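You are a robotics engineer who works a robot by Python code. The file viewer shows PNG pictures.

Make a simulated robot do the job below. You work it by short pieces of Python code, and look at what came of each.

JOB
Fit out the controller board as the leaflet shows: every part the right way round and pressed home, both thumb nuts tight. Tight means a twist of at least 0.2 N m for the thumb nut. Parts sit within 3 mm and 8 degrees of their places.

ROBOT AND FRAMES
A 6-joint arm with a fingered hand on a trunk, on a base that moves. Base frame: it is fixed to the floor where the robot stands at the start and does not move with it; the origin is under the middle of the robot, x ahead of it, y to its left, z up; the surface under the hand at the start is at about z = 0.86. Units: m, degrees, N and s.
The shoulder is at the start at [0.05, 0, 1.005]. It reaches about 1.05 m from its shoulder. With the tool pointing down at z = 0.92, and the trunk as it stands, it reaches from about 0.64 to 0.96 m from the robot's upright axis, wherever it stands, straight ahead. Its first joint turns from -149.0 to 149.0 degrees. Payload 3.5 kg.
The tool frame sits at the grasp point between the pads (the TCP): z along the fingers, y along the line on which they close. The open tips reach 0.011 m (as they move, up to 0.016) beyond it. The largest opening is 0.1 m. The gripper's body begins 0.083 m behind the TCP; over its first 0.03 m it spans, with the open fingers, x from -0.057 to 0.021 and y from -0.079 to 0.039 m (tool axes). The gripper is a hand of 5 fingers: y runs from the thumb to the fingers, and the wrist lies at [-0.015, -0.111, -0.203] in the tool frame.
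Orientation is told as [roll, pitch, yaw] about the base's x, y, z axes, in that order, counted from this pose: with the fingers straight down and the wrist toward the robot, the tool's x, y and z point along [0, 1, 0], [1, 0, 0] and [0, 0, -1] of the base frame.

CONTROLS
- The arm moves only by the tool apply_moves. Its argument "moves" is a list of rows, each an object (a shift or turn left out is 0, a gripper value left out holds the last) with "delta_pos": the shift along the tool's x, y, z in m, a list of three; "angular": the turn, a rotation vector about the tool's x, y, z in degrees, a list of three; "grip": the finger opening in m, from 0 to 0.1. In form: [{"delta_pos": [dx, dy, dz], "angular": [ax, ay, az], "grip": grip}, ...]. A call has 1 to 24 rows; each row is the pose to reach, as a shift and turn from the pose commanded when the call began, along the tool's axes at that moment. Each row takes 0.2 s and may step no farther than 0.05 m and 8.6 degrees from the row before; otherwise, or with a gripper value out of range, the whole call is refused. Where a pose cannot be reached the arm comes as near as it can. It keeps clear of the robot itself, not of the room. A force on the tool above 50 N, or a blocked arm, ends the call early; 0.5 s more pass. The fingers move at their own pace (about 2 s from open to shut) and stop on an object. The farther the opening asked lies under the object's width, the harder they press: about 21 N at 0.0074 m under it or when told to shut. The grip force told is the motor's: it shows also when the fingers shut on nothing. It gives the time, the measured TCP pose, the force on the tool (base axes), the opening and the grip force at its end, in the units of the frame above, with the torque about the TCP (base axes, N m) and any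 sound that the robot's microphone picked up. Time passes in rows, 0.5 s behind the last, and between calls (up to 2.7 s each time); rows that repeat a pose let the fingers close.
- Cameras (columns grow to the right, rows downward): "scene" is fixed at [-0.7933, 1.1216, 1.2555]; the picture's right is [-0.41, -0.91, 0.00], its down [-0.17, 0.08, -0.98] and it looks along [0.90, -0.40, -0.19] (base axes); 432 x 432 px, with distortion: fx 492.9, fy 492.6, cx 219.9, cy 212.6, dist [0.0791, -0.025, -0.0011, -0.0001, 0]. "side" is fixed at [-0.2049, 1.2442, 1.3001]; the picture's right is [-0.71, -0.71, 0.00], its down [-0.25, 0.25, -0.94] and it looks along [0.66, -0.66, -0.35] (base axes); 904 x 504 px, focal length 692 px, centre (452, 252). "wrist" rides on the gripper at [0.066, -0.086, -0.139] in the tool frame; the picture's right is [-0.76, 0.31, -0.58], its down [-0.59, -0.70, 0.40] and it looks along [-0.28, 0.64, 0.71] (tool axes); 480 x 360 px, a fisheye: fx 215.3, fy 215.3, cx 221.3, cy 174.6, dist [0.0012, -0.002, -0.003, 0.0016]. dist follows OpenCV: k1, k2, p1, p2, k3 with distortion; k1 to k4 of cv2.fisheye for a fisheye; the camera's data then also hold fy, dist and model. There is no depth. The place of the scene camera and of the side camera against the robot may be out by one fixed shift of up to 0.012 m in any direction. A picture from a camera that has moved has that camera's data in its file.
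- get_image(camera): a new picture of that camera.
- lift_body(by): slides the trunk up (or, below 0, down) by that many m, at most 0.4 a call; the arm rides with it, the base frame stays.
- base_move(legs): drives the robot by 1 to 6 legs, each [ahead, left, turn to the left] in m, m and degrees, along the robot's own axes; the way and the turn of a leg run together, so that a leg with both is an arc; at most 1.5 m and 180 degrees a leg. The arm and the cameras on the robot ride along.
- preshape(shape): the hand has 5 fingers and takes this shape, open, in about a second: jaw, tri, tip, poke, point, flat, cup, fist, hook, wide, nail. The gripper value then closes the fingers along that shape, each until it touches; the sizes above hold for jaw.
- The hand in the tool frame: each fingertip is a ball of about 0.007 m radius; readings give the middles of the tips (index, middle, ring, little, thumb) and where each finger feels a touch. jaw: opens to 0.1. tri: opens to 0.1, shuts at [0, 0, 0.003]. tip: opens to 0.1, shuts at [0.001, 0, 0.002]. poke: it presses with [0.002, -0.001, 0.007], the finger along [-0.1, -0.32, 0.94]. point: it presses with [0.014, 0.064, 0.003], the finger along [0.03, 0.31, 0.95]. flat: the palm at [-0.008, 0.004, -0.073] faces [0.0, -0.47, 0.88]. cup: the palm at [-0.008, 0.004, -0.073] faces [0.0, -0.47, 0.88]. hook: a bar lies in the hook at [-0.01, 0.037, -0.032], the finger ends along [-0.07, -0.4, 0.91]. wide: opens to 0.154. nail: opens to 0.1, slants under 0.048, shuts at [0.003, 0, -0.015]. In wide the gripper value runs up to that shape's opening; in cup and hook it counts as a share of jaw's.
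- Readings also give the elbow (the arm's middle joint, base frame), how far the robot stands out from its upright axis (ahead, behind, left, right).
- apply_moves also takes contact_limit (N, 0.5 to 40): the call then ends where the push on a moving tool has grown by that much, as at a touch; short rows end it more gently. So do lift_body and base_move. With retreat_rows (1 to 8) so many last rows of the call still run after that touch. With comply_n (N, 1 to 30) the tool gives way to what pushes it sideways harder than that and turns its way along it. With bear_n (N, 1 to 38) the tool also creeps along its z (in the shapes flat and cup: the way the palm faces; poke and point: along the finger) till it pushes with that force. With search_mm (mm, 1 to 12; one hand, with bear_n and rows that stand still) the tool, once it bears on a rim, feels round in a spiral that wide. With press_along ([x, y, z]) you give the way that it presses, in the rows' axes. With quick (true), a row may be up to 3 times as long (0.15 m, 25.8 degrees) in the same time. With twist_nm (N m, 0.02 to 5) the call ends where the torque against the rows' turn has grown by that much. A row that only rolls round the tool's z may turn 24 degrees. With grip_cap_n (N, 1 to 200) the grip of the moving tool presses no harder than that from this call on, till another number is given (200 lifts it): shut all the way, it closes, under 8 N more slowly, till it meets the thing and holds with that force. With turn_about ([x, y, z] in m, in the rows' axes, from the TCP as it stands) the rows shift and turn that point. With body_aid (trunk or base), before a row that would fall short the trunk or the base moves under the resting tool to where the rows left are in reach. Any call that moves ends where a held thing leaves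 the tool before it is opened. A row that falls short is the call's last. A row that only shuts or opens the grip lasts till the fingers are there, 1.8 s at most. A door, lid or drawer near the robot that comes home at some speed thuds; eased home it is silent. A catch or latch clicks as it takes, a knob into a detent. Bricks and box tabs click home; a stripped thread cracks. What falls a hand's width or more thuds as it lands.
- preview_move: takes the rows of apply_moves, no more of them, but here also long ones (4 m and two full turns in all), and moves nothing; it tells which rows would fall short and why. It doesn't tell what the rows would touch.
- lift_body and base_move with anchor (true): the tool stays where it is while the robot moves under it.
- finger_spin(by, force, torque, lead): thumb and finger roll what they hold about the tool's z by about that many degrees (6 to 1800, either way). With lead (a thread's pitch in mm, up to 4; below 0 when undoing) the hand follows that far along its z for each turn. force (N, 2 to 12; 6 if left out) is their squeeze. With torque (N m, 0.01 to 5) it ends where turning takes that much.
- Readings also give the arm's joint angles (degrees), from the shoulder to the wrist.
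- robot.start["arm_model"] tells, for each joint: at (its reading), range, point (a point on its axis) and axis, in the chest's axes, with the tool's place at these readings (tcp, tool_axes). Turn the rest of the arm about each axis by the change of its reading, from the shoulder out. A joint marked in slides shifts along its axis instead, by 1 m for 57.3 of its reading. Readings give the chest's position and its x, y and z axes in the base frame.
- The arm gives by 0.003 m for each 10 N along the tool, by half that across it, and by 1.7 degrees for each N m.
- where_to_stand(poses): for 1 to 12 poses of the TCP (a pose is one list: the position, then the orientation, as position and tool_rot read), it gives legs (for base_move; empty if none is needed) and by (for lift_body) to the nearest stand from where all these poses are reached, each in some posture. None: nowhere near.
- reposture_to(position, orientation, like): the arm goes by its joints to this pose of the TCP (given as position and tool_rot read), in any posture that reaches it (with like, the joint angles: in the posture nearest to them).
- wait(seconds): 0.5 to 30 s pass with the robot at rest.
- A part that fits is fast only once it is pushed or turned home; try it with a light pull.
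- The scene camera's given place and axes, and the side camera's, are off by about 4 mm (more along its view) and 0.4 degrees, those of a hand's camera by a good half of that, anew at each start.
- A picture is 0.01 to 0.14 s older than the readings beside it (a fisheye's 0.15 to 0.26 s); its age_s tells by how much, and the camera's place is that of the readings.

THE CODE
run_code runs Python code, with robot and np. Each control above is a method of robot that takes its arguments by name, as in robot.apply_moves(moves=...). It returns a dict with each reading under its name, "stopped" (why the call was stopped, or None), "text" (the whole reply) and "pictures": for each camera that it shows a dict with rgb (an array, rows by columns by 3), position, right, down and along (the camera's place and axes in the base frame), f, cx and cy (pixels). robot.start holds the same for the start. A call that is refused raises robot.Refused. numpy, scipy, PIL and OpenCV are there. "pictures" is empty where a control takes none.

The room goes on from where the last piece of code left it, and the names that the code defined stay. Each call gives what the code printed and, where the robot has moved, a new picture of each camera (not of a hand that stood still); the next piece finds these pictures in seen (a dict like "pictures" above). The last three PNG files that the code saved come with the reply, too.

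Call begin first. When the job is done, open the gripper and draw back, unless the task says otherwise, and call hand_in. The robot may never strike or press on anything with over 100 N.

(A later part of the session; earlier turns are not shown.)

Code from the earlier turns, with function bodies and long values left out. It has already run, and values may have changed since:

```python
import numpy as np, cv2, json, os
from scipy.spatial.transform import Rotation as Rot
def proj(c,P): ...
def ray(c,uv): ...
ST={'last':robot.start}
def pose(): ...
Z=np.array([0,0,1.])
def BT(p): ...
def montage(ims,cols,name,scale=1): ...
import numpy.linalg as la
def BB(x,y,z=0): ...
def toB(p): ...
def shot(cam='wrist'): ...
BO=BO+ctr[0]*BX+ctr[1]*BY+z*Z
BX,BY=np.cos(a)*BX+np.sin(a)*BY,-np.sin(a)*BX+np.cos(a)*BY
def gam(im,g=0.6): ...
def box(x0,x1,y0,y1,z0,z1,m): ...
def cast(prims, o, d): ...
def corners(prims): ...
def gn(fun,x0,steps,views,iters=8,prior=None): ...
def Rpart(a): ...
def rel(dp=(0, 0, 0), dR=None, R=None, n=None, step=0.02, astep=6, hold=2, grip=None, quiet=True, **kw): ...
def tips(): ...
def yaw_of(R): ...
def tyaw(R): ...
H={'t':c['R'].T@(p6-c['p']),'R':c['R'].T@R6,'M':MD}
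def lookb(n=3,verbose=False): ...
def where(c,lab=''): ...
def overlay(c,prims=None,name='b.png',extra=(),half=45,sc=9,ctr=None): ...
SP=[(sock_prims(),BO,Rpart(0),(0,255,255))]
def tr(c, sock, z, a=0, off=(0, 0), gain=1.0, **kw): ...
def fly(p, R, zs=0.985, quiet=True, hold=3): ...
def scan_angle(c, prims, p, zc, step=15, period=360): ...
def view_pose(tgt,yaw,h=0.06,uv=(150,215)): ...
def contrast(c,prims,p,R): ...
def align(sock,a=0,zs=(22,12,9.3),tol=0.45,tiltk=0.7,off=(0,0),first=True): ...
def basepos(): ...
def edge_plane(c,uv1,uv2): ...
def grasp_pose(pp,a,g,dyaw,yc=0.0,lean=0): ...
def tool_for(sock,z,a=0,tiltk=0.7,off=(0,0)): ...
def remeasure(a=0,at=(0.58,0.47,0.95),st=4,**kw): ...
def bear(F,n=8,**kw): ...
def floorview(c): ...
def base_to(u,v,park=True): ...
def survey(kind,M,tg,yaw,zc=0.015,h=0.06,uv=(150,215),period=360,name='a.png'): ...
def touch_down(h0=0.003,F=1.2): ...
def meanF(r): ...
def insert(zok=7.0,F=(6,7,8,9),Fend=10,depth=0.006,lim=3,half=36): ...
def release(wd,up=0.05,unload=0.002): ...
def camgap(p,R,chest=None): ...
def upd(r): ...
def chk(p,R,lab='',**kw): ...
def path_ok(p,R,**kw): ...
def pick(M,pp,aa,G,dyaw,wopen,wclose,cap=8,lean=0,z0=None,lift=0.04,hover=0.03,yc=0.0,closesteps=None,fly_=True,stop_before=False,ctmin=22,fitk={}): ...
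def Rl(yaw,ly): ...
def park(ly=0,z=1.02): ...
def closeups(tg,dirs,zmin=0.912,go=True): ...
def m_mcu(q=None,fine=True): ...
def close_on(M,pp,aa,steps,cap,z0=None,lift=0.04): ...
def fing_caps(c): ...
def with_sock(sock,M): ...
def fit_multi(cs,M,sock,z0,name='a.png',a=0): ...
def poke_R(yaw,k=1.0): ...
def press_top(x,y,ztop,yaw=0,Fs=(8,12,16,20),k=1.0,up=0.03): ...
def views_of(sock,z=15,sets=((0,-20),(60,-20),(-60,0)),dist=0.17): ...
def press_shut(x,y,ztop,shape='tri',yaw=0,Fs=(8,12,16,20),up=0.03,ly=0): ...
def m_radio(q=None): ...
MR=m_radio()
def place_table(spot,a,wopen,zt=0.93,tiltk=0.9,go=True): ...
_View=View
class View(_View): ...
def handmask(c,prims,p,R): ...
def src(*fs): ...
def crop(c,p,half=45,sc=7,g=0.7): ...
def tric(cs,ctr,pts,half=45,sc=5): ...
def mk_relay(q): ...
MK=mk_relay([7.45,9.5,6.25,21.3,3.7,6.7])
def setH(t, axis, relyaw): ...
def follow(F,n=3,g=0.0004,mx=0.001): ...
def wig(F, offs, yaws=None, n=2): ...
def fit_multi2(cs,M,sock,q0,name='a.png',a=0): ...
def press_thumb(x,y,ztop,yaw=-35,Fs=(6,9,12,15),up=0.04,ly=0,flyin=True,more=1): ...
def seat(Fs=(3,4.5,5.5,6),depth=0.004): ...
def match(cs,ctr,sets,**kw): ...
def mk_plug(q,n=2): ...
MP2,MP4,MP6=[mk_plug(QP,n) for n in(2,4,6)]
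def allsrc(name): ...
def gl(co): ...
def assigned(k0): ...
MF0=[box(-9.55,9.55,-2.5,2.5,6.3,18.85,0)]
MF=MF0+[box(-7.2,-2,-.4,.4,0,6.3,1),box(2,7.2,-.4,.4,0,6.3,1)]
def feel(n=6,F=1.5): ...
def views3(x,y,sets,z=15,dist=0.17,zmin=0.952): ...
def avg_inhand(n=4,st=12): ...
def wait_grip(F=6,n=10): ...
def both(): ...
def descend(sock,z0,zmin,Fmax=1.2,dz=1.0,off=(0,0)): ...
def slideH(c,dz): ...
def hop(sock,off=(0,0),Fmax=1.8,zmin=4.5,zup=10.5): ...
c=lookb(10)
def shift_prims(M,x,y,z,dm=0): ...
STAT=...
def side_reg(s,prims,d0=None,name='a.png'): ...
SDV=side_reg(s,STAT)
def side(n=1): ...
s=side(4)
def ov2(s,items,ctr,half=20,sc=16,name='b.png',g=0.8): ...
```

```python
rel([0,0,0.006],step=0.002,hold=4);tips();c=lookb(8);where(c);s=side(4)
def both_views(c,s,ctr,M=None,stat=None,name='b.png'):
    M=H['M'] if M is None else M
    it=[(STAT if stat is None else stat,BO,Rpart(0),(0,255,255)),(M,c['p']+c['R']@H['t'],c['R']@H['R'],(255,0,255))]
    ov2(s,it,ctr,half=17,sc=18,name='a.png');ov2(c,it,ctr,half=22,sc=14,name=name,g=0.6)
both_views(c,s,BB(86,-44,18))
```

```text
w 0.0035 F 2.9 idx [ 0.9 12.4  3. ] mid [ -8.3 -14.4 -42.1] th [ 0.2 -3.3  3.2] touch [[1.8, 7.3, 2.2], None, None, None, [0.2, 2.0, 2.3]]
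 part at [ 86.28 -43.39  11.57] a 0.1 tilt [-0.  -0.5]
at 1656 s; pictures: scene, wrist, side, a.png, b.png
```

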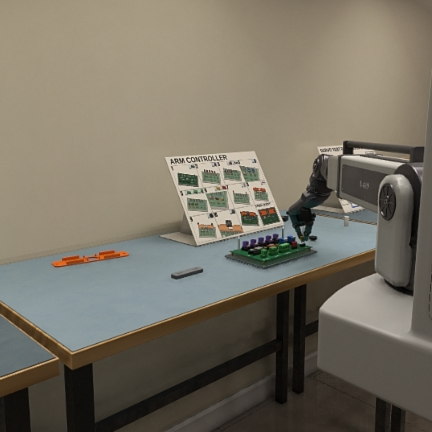

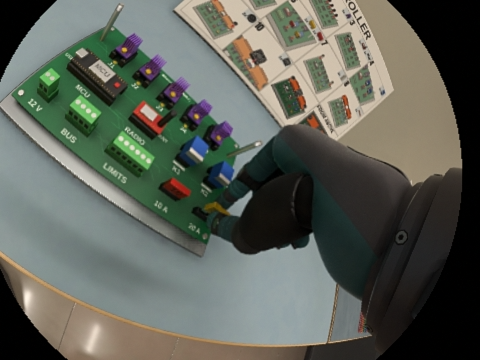

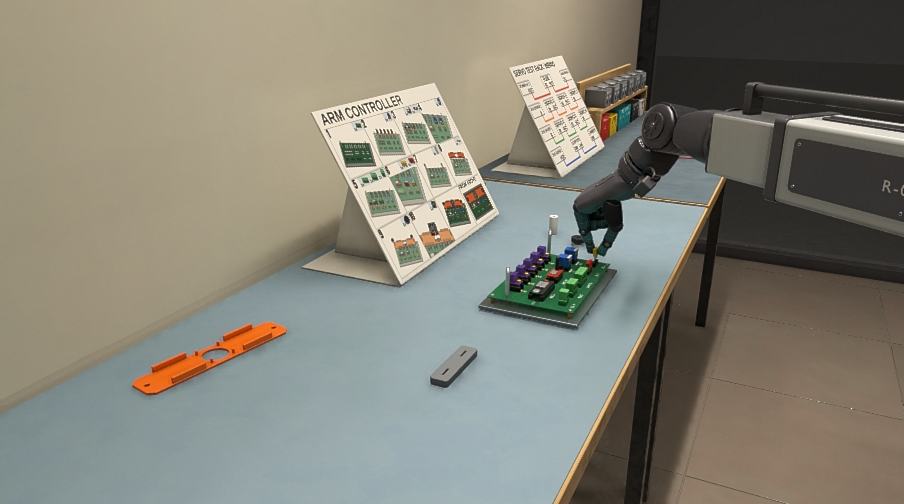

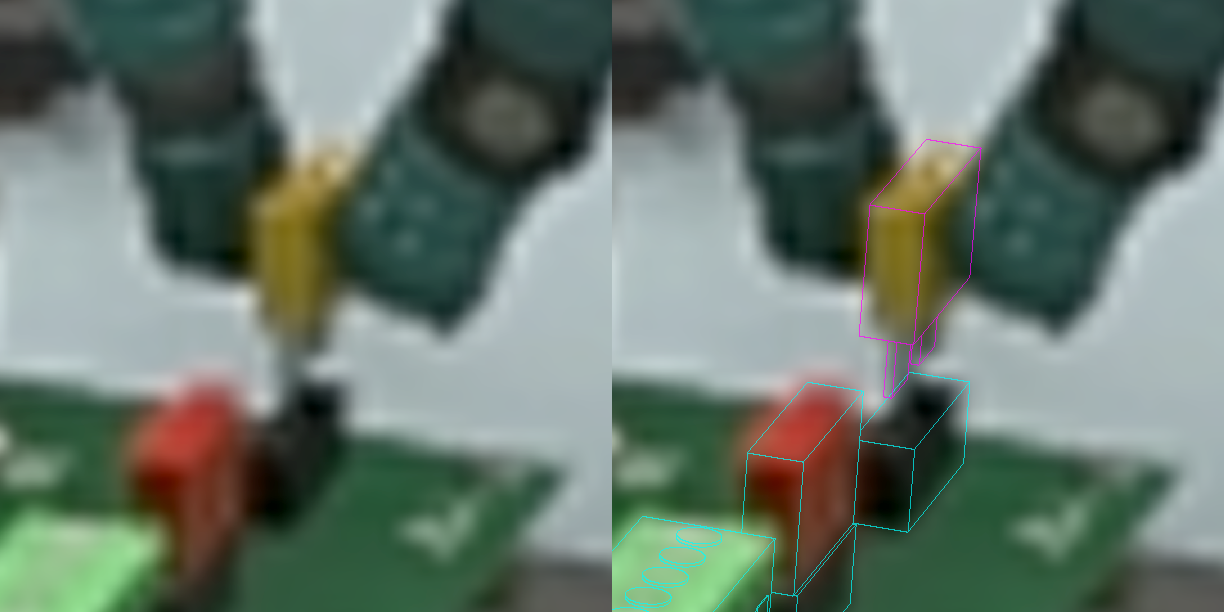

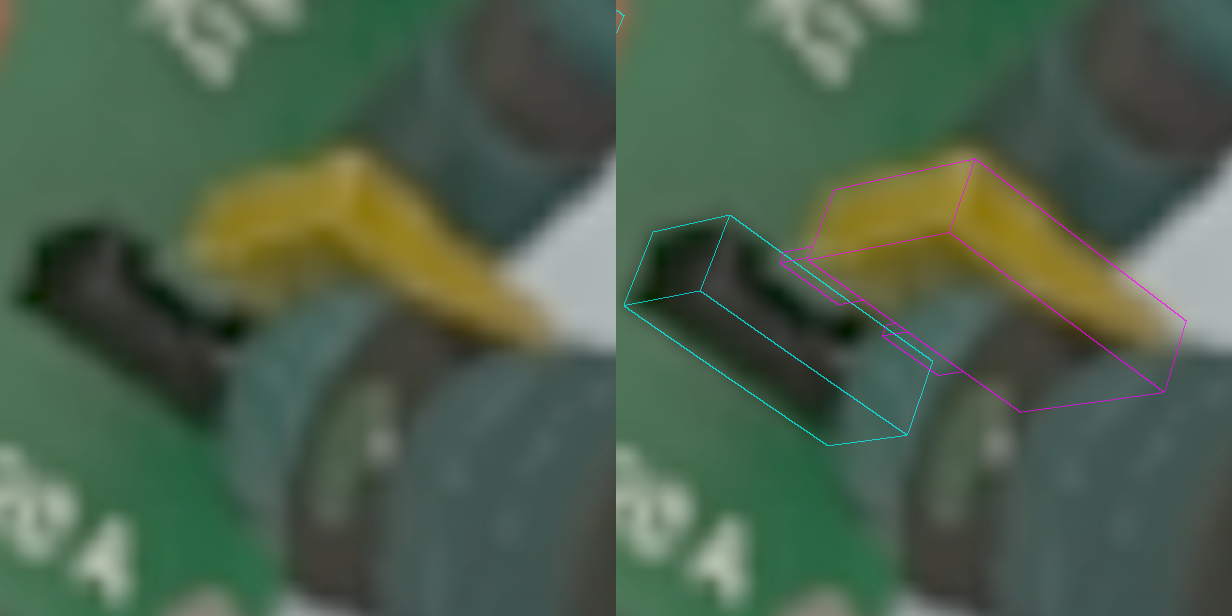

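```python
setH([3.2,6.0,18.1],(-11.0,0.5),-4)
c,q=hop('20A',(0,0),Fmax=1.4);c=lookb(8);s=side(4);both_views(c,s,BB(86,-44,15));tips()
```

```text
[[86.5, -43.2, 8.7, -0.1], [85.9, -43.4, 8.2, 0.4], [85.9, -44.5, 7.4, 1.2], [86.5, -44.5, 6.2, 1.8]] [0.6 0.  1.8]
  w 0.0112 F 3.4 idx [ 0.9 12.4  3. ] mid [ -8.5 -15.4 -44.1] th [ 0.2 -3.3  3.2] touch [[1.0, 8.7, 2.9], None, None, None, [0.4, 2.0, 1.3]]
at 1665 s; pictures: scene, wrist, side, a.png, b.png
```

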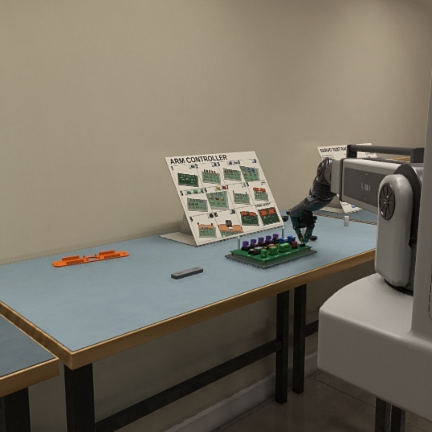

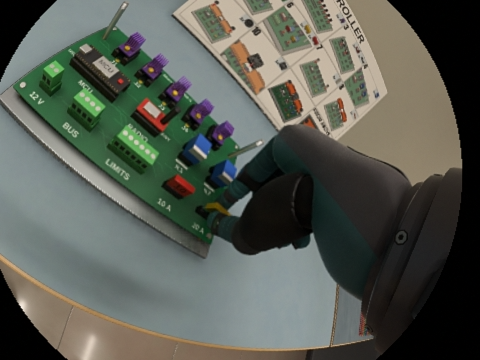

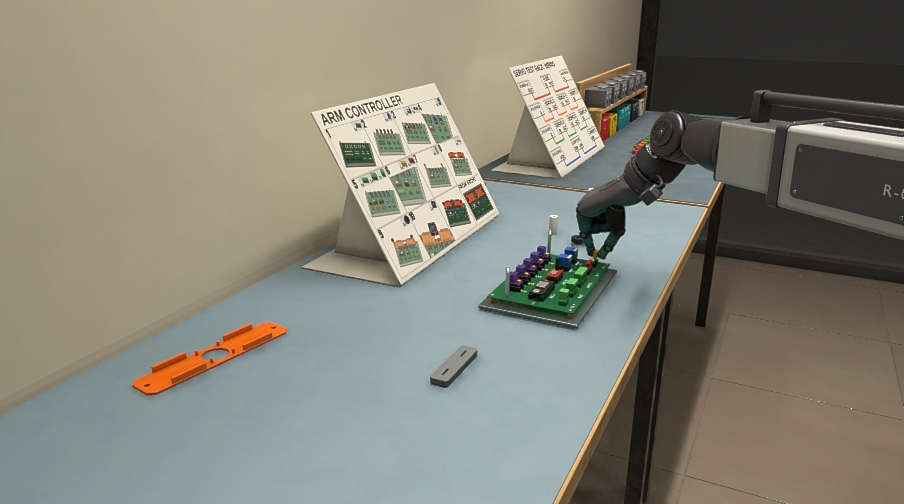

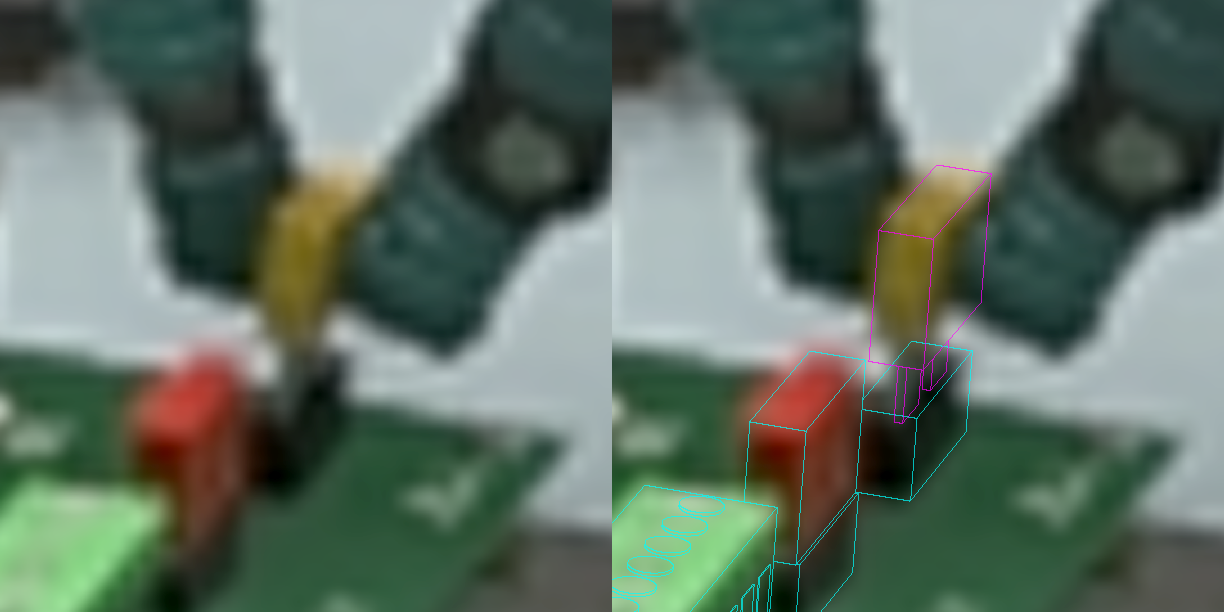

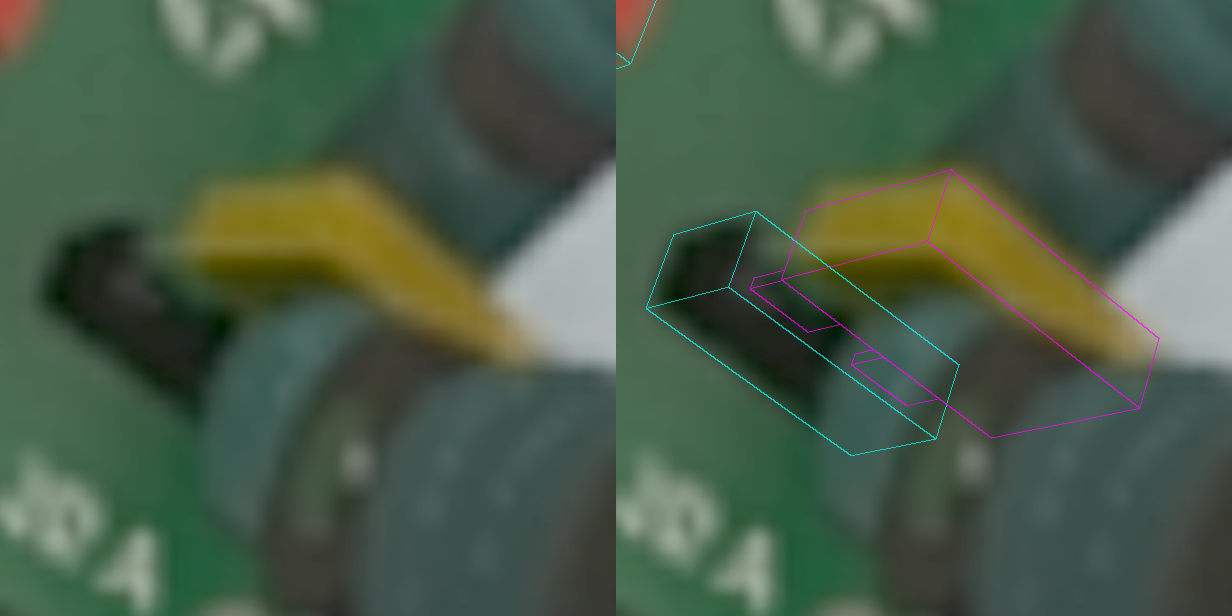

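```python
setH([3.2,6.4,18.1],(-11.0,-0.5),-3)
rel([0,0,0.0028],step=0.001,hold=4);c=lookb(8);q=where(c)
for k in range(4):
    if la.norm(q[:2]-np.array([86,-44]))<0.4 and q[2]<9.3: break
    tr(c,'20A',8.8,gain=0.7,hold=4);c=lookb(6);q=where(c)
print(BT(meanF(ST['last'])).round(1))
s=side(4);both_views(c,s,BB(86,-44,15));tips()
```

```text
part at [ 85.79 -43.84   8.28] a -1.3 tilt [-0. -1.]
[-0.1  0.   0.2]
  w 0.0109 F 3.3 idx [ 0.4 13.1  3.2] mid [ -8.5 -15.4 -44.1] th [ 0.2 -3.3  3.2] touch [[0.7, 8.2, 3.8], None, None, None, [0.6, 2.1, 2.6]]
at 1666 s; pictures: scene, wrist, side, a.png, b.png
```

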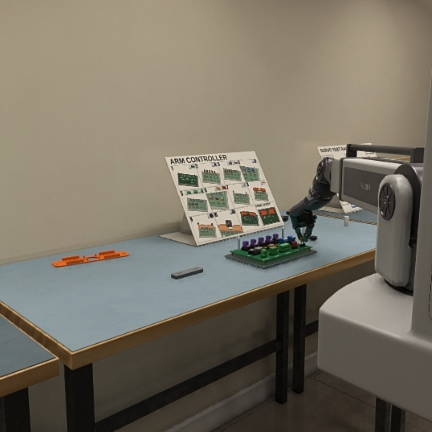

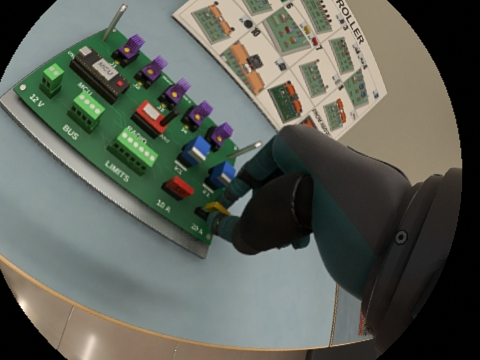

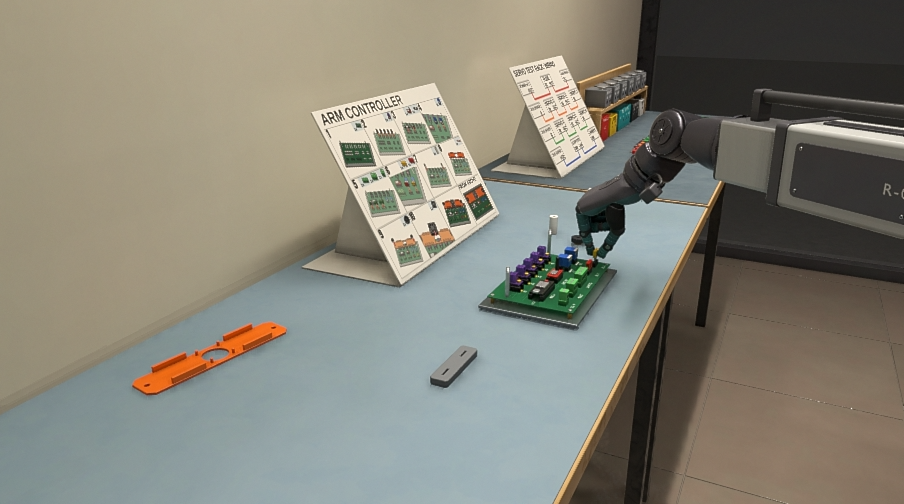

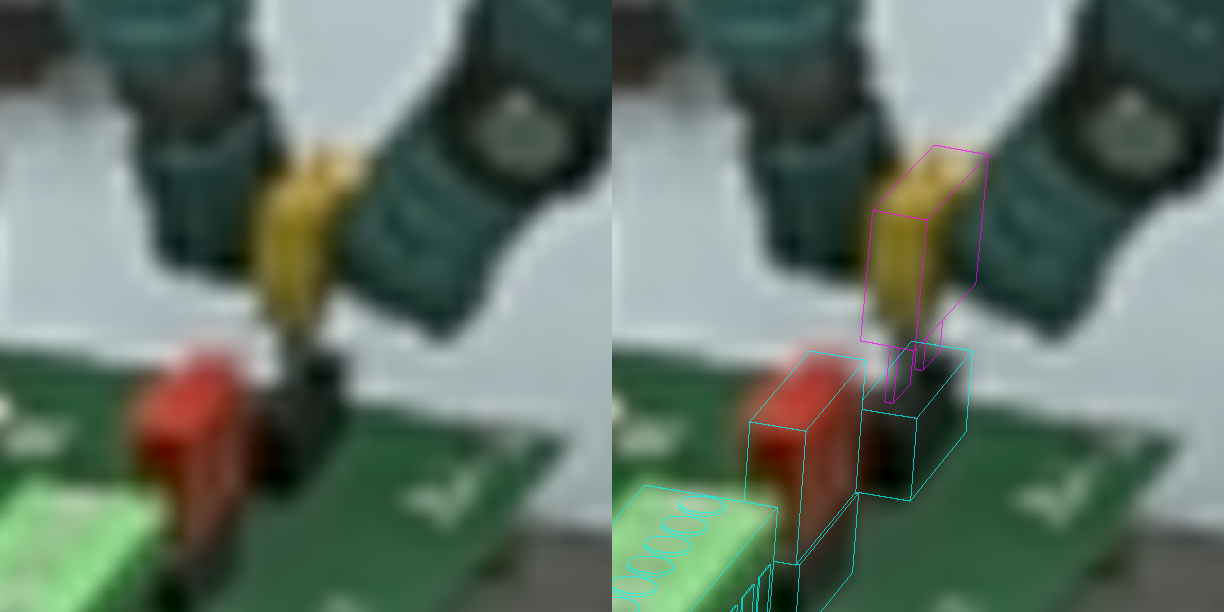

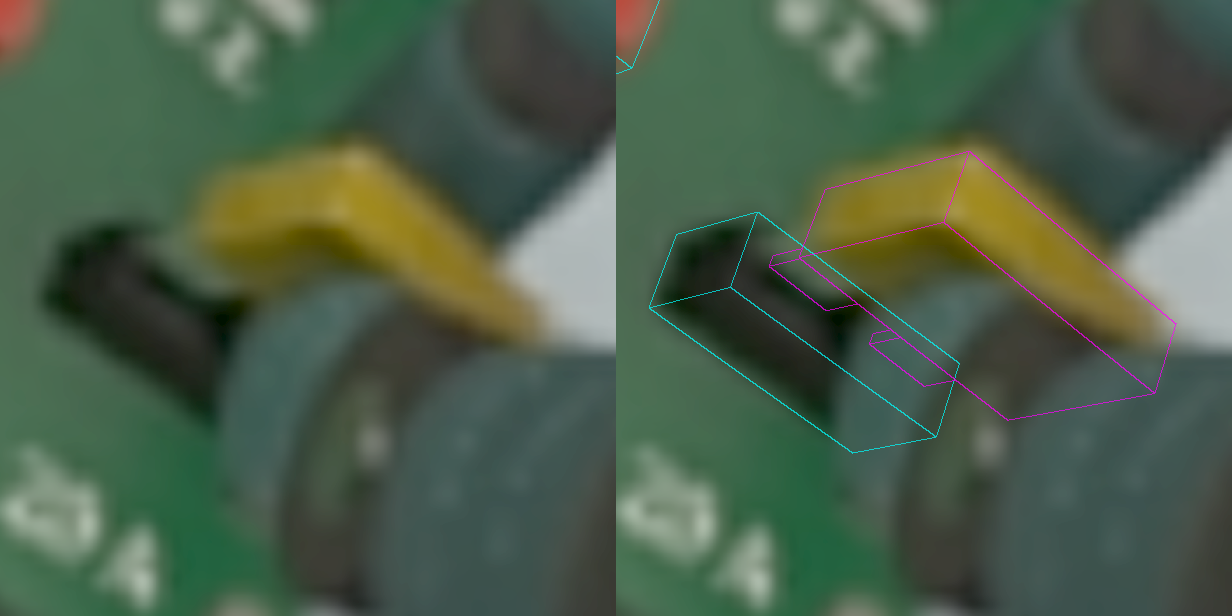

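```python
r=rel(BB(0.2,-1.3,0)-BB(0,0,0),hold=4);c=lookb(8);q=where(c);print(BT(meanF(r)).round(1))
s=side(4);both_views(c,s,BB(86,-44,15))
```

```text
part at [ 85.87 -45.06   8.37] a -1.3 tilt [ 0. -1.]
[-0.2  0.2 -0.1]
at 1667 s; pictures: scene, wrist, side, a.png, b.png
```

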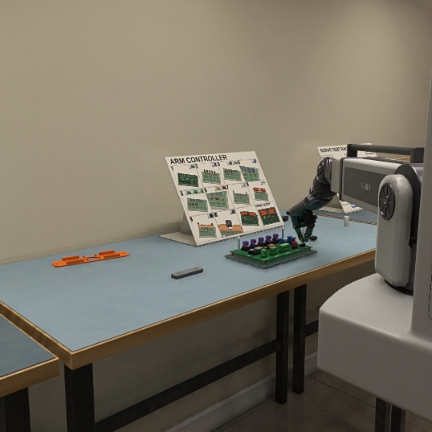

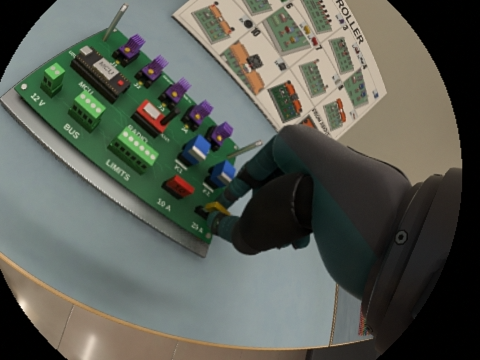

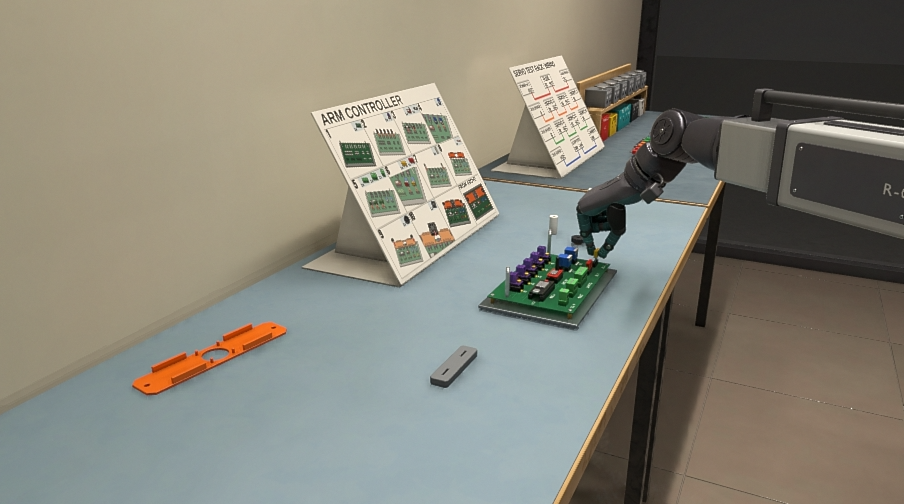

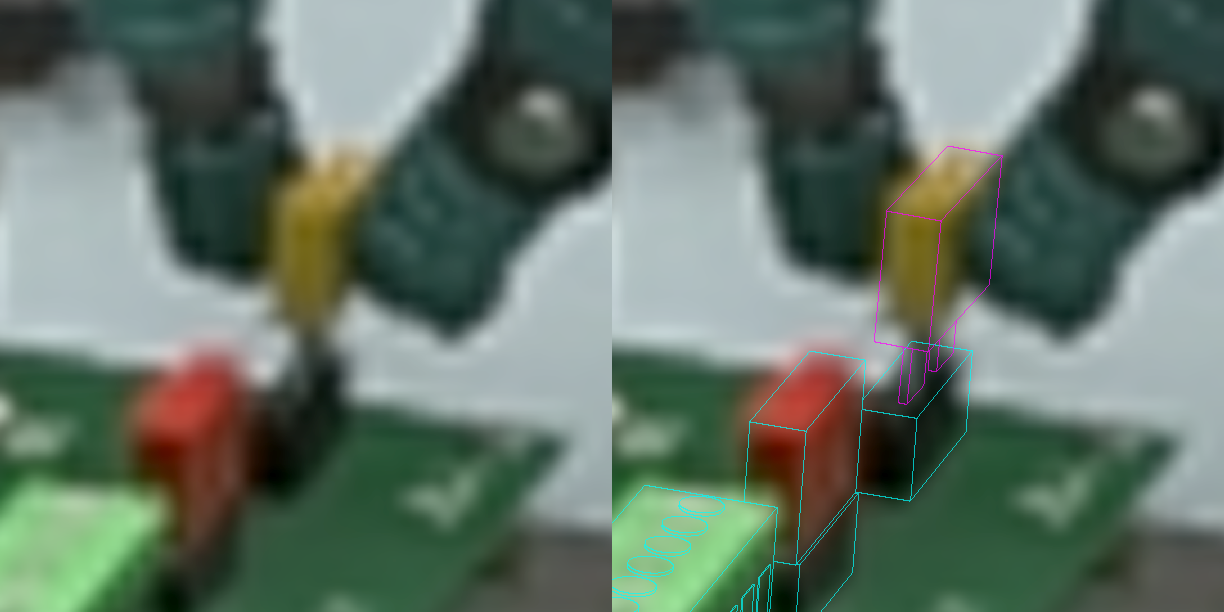

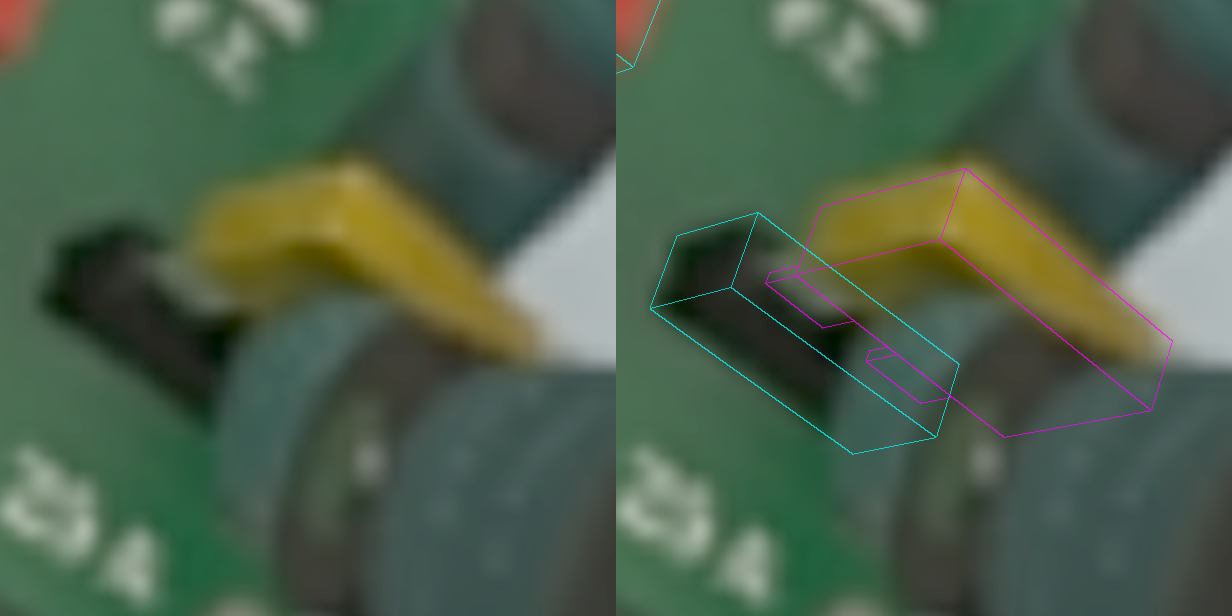

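```python
setH([3.3,7.5,18.1],(-11.0,-0.5),-2);c=lookb();where(c)
for k in range(3):
    r=rel([0,0,-0.001],hold=4);c=lookb();where(c,'%.1f'%meanF(r)[2])
    if meanF(r)[2]>1.5: break
c=lookb(8);s=side(4);both_views(c,s,BB(86,-44,15));tips()
```

```text
part at [ 85.85 -43.95   8.36] a -2.3 tilt [ 0. -1.]
-0.3 part at [ 85.85 -43.19   7.6 ] a -2.3 tilt [-0. -1.]
0.2 part at [ 85.9  -44.02   6.85] a -2.3 tilt [-0. -1.]
1.4 part at [ 85.99 -44.08   6.  ] a -2.3 tilt [ 0. -1.]
  w 0.0109 F 3.4 idx [ 0.4 13.1  3.2] mid [ -8.5 -15.4 -44.1] th [ 0.2 -3.3  3.2] touch [[1.3, 7.8, 3.0], None, None, None, [0.3, 1.9, 2.4]]
at 1671 s; pictures: scene, wrist, side, a.png, b.png
```

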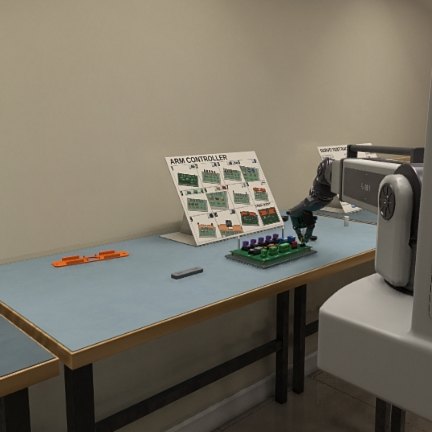

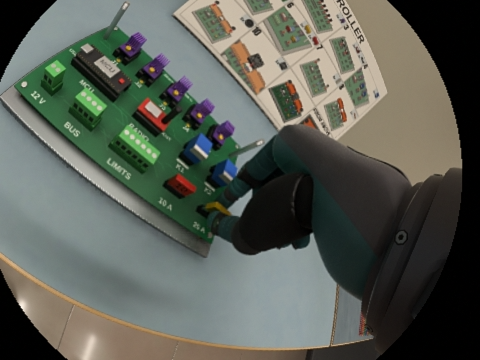

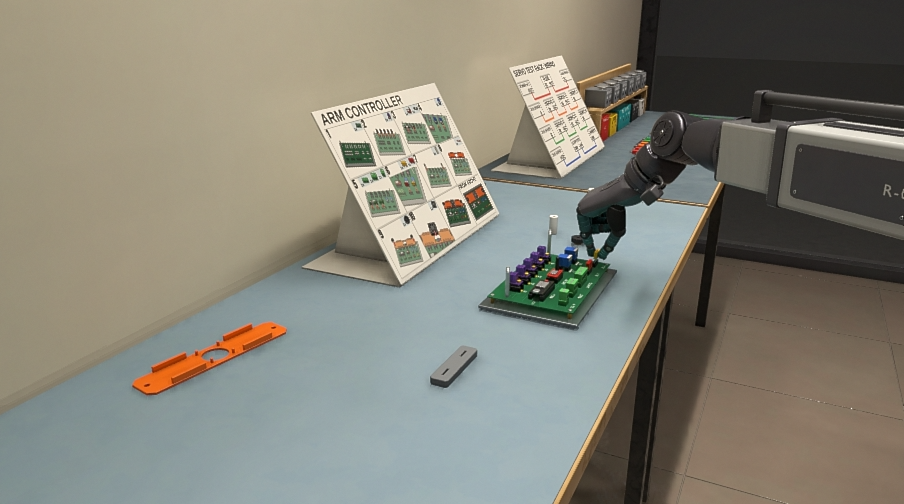

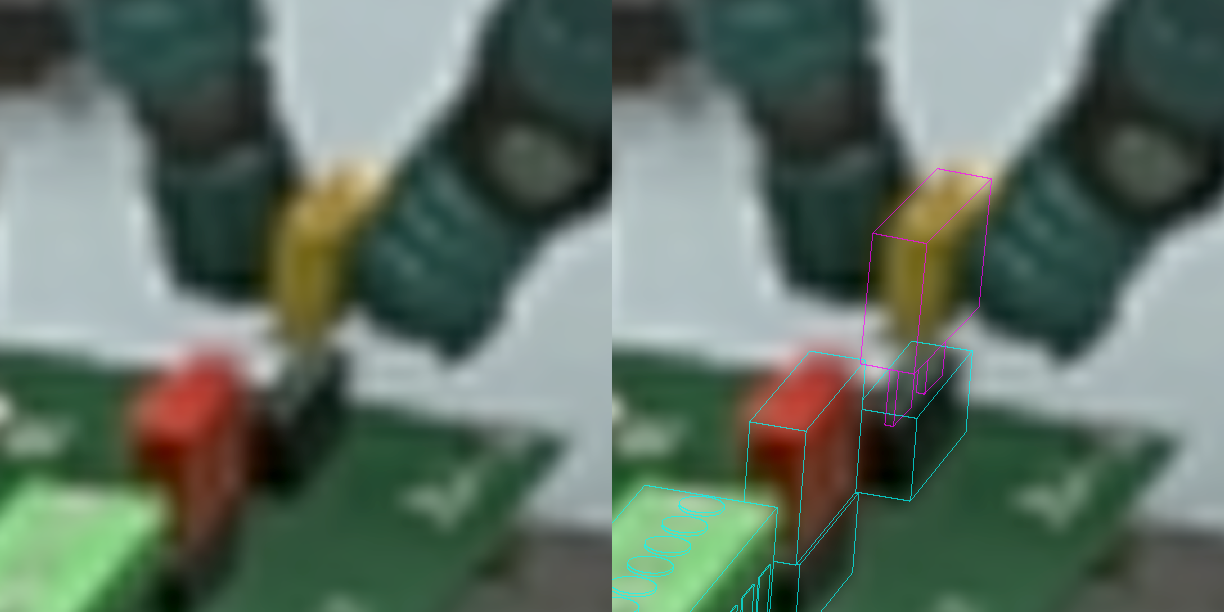

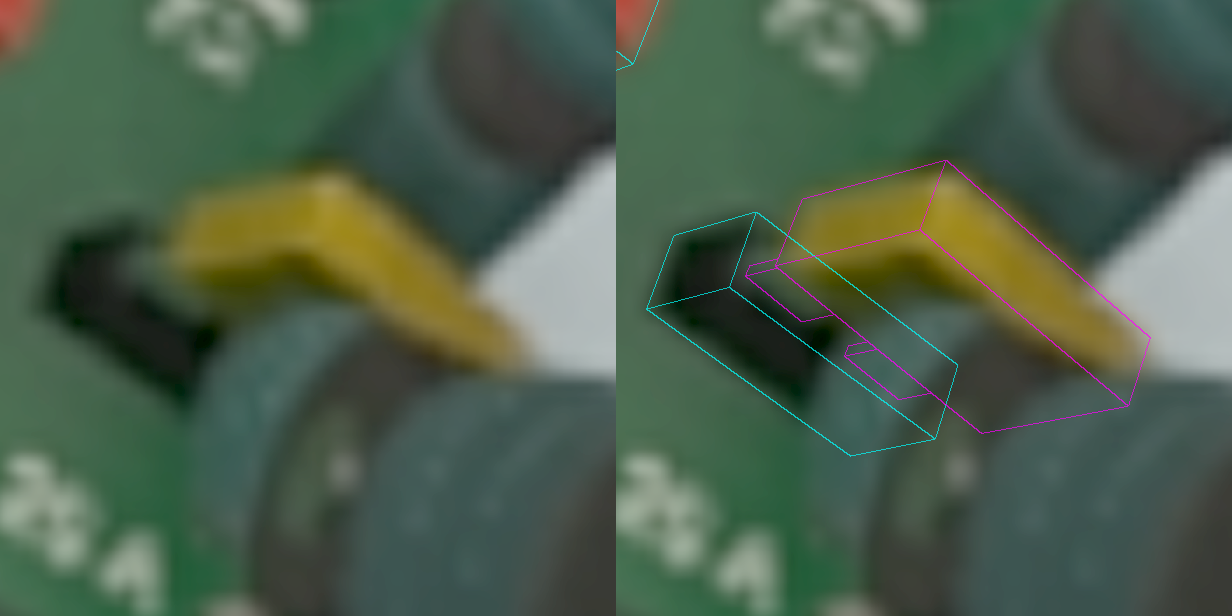

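```python
r=wig(2,[(0,0.7)],n=7);c=lookb();where(c,'F2');print('   ',BT(meanF(r)).round(1));tips()
for F in(3.2,4.5):
    r=wig(F,[(0,0)],n=8);c=lookb();where(c,'F%g'%F);print('   ',BT(meanF(r)).round(1));tips()
c=lookb(8);s=side(4);both_views(c,s,BB(86,-44,15))
```

```text
F2 part at [ 85.9  -43.5    5.74] a -2.3 tilt [-0. -1.]
    [ 0.3 -0.4  1.8]
  w 0.0062 F 3.7 idx [ 1.4 12.   4.1] mid [ -9.8 -15.1 -45.2] th [ 0.2 -3.3  3.2] touch [[1.5, 6.9, 2.9], None, None, None, [0.5, 2.1, 1.9]]
F3.2 part at [ 85.83 -43.12   5.27] a -2.3 tilt [ 0. -1.]
    [ 0.4 -0.2  2.2]
  w 0.0042 F 6.1 idx [ 1.4 12.   4.1] mid [ -9.3 -14.3 -47.4] th [ 0.2 -3.3  3.2] touch [[0.2, 7.1, 2.7], None, None, None, [-0.2, 2.3, 2.2]]
F4.5 part at [ 86.47 -42.93   3.5 ] a -2.3 tilt [ 0. -1.]
    [ 0.9 -1.1  3.6]
  w 0.0024 F 7.0 idx [ 1.4 12.   4.1] mid [ -7.9 -15.3 -47.3] th [ 0.3 -2.4  1.8] touch [[1.1, 7.7, 3.1], None, None, None, [-0.2, 2.1, 1.8]]
at 1676 s; pictures: scene, wrist, side, a.png, b.png
```

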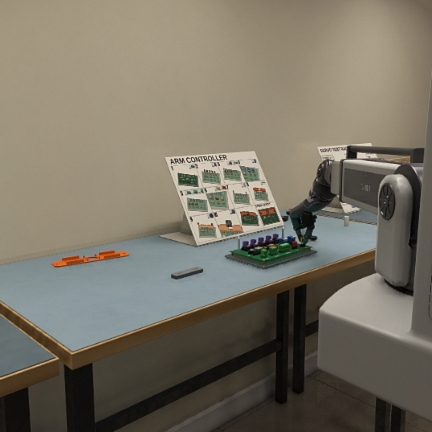

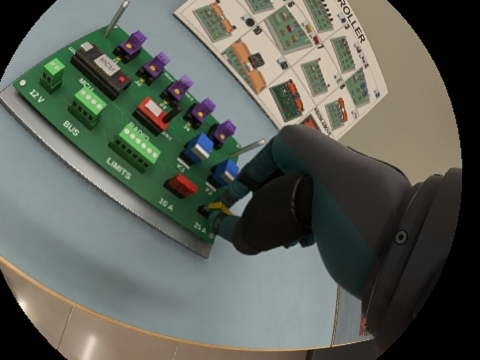

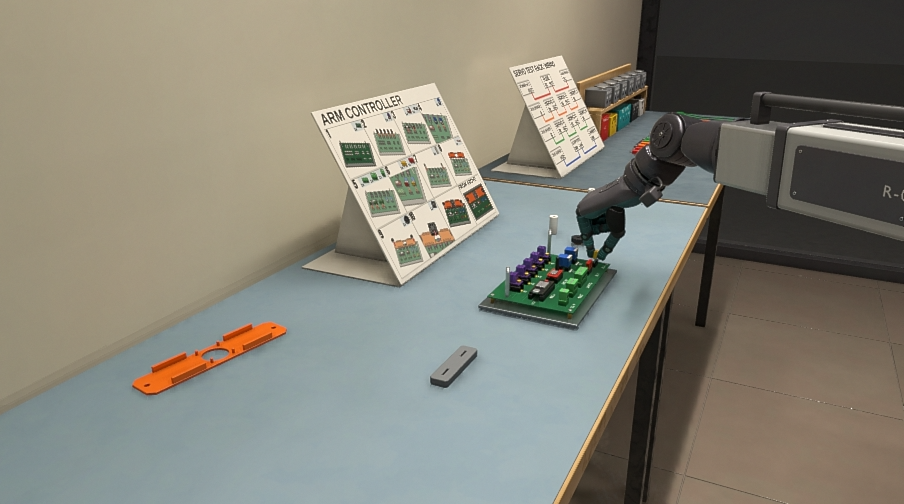

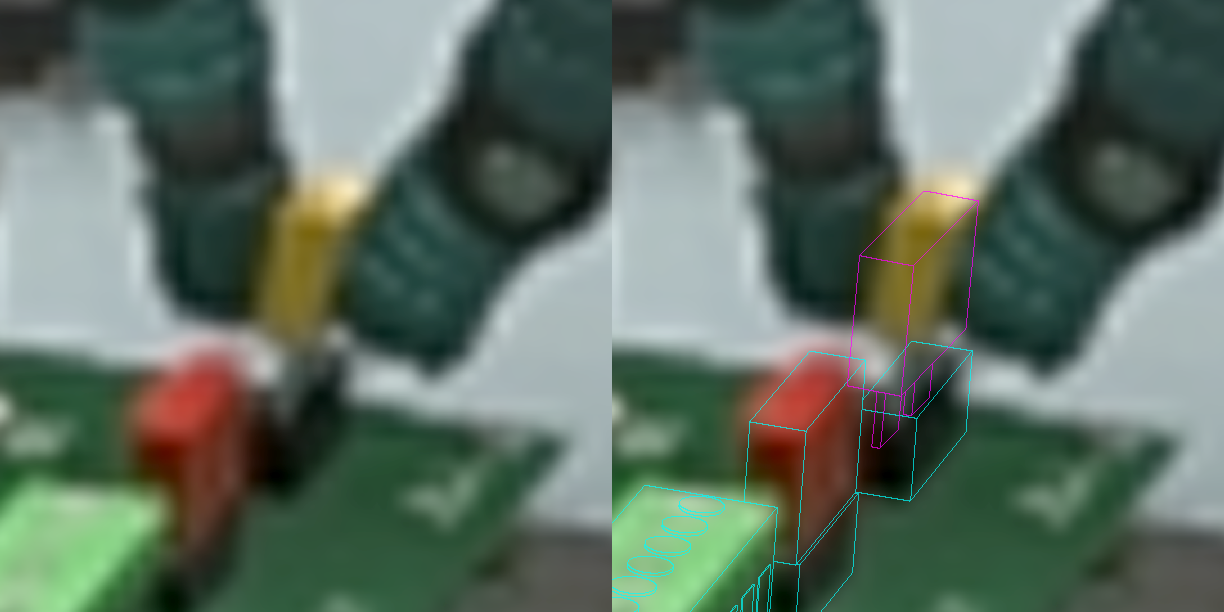

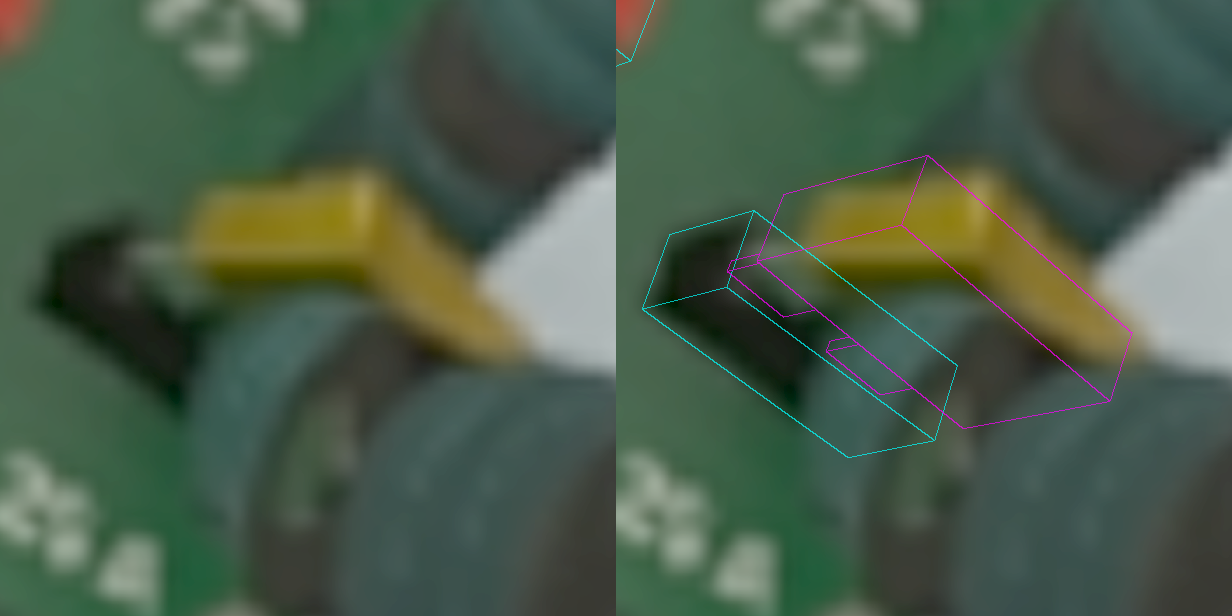

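```python
def fit_ws(c,s,M,p0,R0_,name='c.png',ws=1.0,iters=8):
    # joint fit, wrist + side; only colour of the part is used in the side view
    for rep in range(2):
        v=View(c,M,p0,R0_,pad=6,mask=handmask(c,M,p0,R0_))
        v2=_View(s,M,p0,R0_,3,4,None,0.65)
        piv=p0+R0_@corners(M).mean(0)/1000
        def unp(x):
            dR=Rot.from_rotvec(x[3:],degrees=True).as_matrix();return piv+dR@(p0-piv)+x[:3]/1000,dR@R0_
        x,rms,sd=gn(lambda x:np.r_[v.resid(M,*unp(x)),ws*v2.resid(M,*unp(x))],np.zeros(6),[0.3,0.3,0.3,1.2,1.2,1.2],[v,v2],iters)
        p0,R0_=unp(x)
    montage(v.show(M,p0,R0_)+v2.show(M,p0,R0_),3,name)
    print('at',toB(p0).round(2),'a',round(yaw_of(R0_),1),'tilt',np.degrees([R0_[:,2]@BX,R0_[:,2]@BY]).round(1),'tool',(c['R'].T@(p0-c['p'])*1000).round(1),'rms',round(rms,1))
    return p0,R0_
def yellowness(s):
    s=dict(s);im=s['rgb'].astype(float);y=np.clip((np.minimum(im[...,0],im[...,1]*1.2)-im[...,2])*2.5,0,255);s['rgb']=np.repeat(y[...,None],3,2).astype(np.uint8);return s
R1=Rot.from_rotvec(12*BY,degrees=True).as_matrix()@Rpart(0)
p6,R6=fit_ws(yellowness(c),yellowness(s),MF0,BB(85.5,-44,6.5),R1)
```

```text
at [ 83.6  -43.3    6.64] a 4.8 tilt [15.1 -3. ] tool [ 5.5  6.9 14.5] rms 4.8
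at 1676 s; pictures: c.png
```

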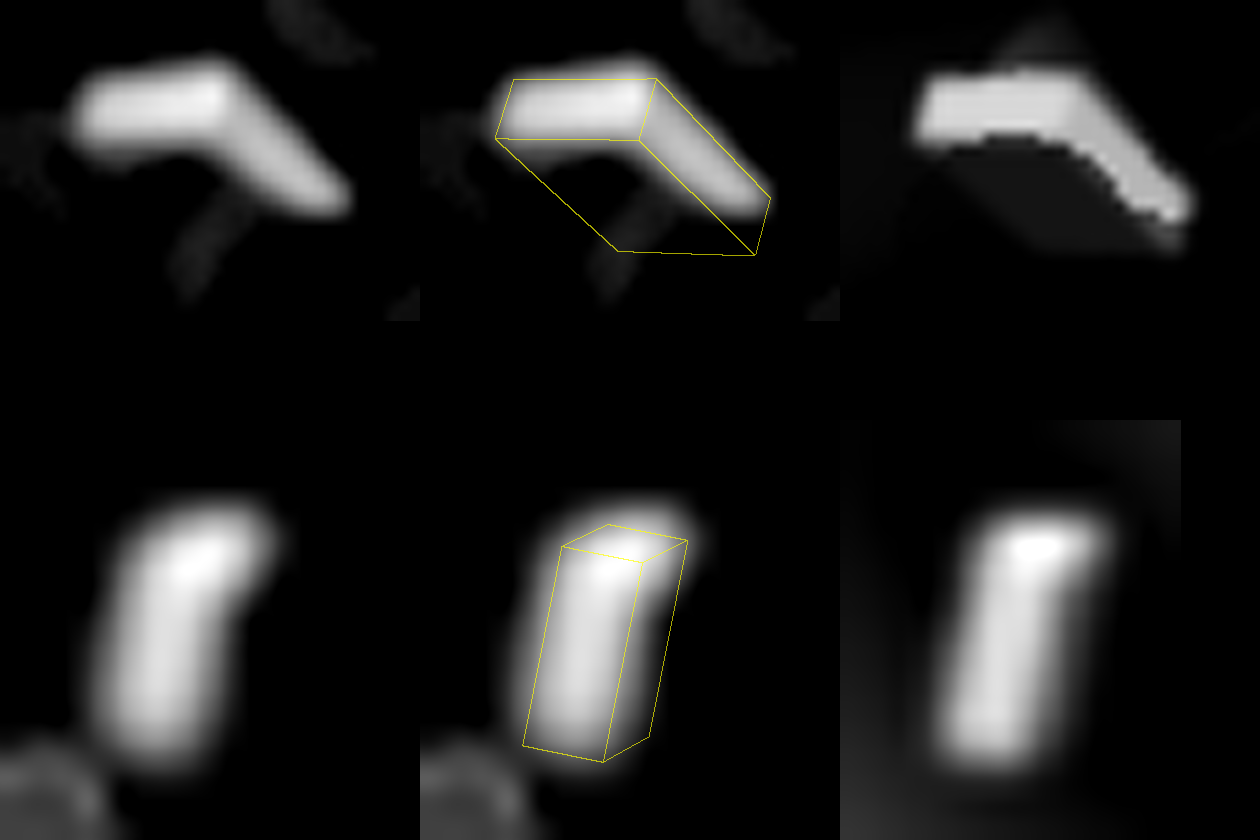

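```python
H.update(t=c['R'].T@(p6-c['p']),R=c['R'].T@R6,M=MF)
R=pose()[1];rows=[]
for i in range(1,7):
    rows.append({'delta_pos':(R.T@BX*0.0016*i/6).tolist(),'angular':(R.T@BY*(-8.0*i/6)).tolist()})
rows+=[rows[-1]]*4
r=upd(robot.apply_moves(moves=rows,bear_n=2.5,press_along=(R.T@-Z).tolist(),turn_about=[0.0005,0.0045,0.004]));print(BT(meanF(r)).round(1));tips()
c=lookb(8);s=side(4);p6,R6=fit_ws(yellowness(c),yellowness(s),MF0,BB(85.5,-44,6.3),Rot.from_rotvec(10*BY,degrees=True).as_matrix()@Rpart(0))
H.update(t=c['R'].T@(p6-c['p']),R=c['R'].T@R6,M=MF);both_views(c,s,BB(86,-44,15))
```

```text
[1.2 0.1 2.5]
  w 0.0026 F 7.2 idx [ 2.4 12.1  3.1] mid [ -8.5 -14.6 -48.5] th [ 1.1 -3.   1.9] touch [[2.0, 8.4, 2.9], None, None, None, [1.7, 2.8, 1.5]]
at [ 84.06 -44.06   7.17] a 2.9 tilt [ 8.8 -1.3] tool [ 7.   6.2 14. ] rms 5.0
at 1679 s; pictures: scene, wrist, side, c.png, a.png, b.png
```

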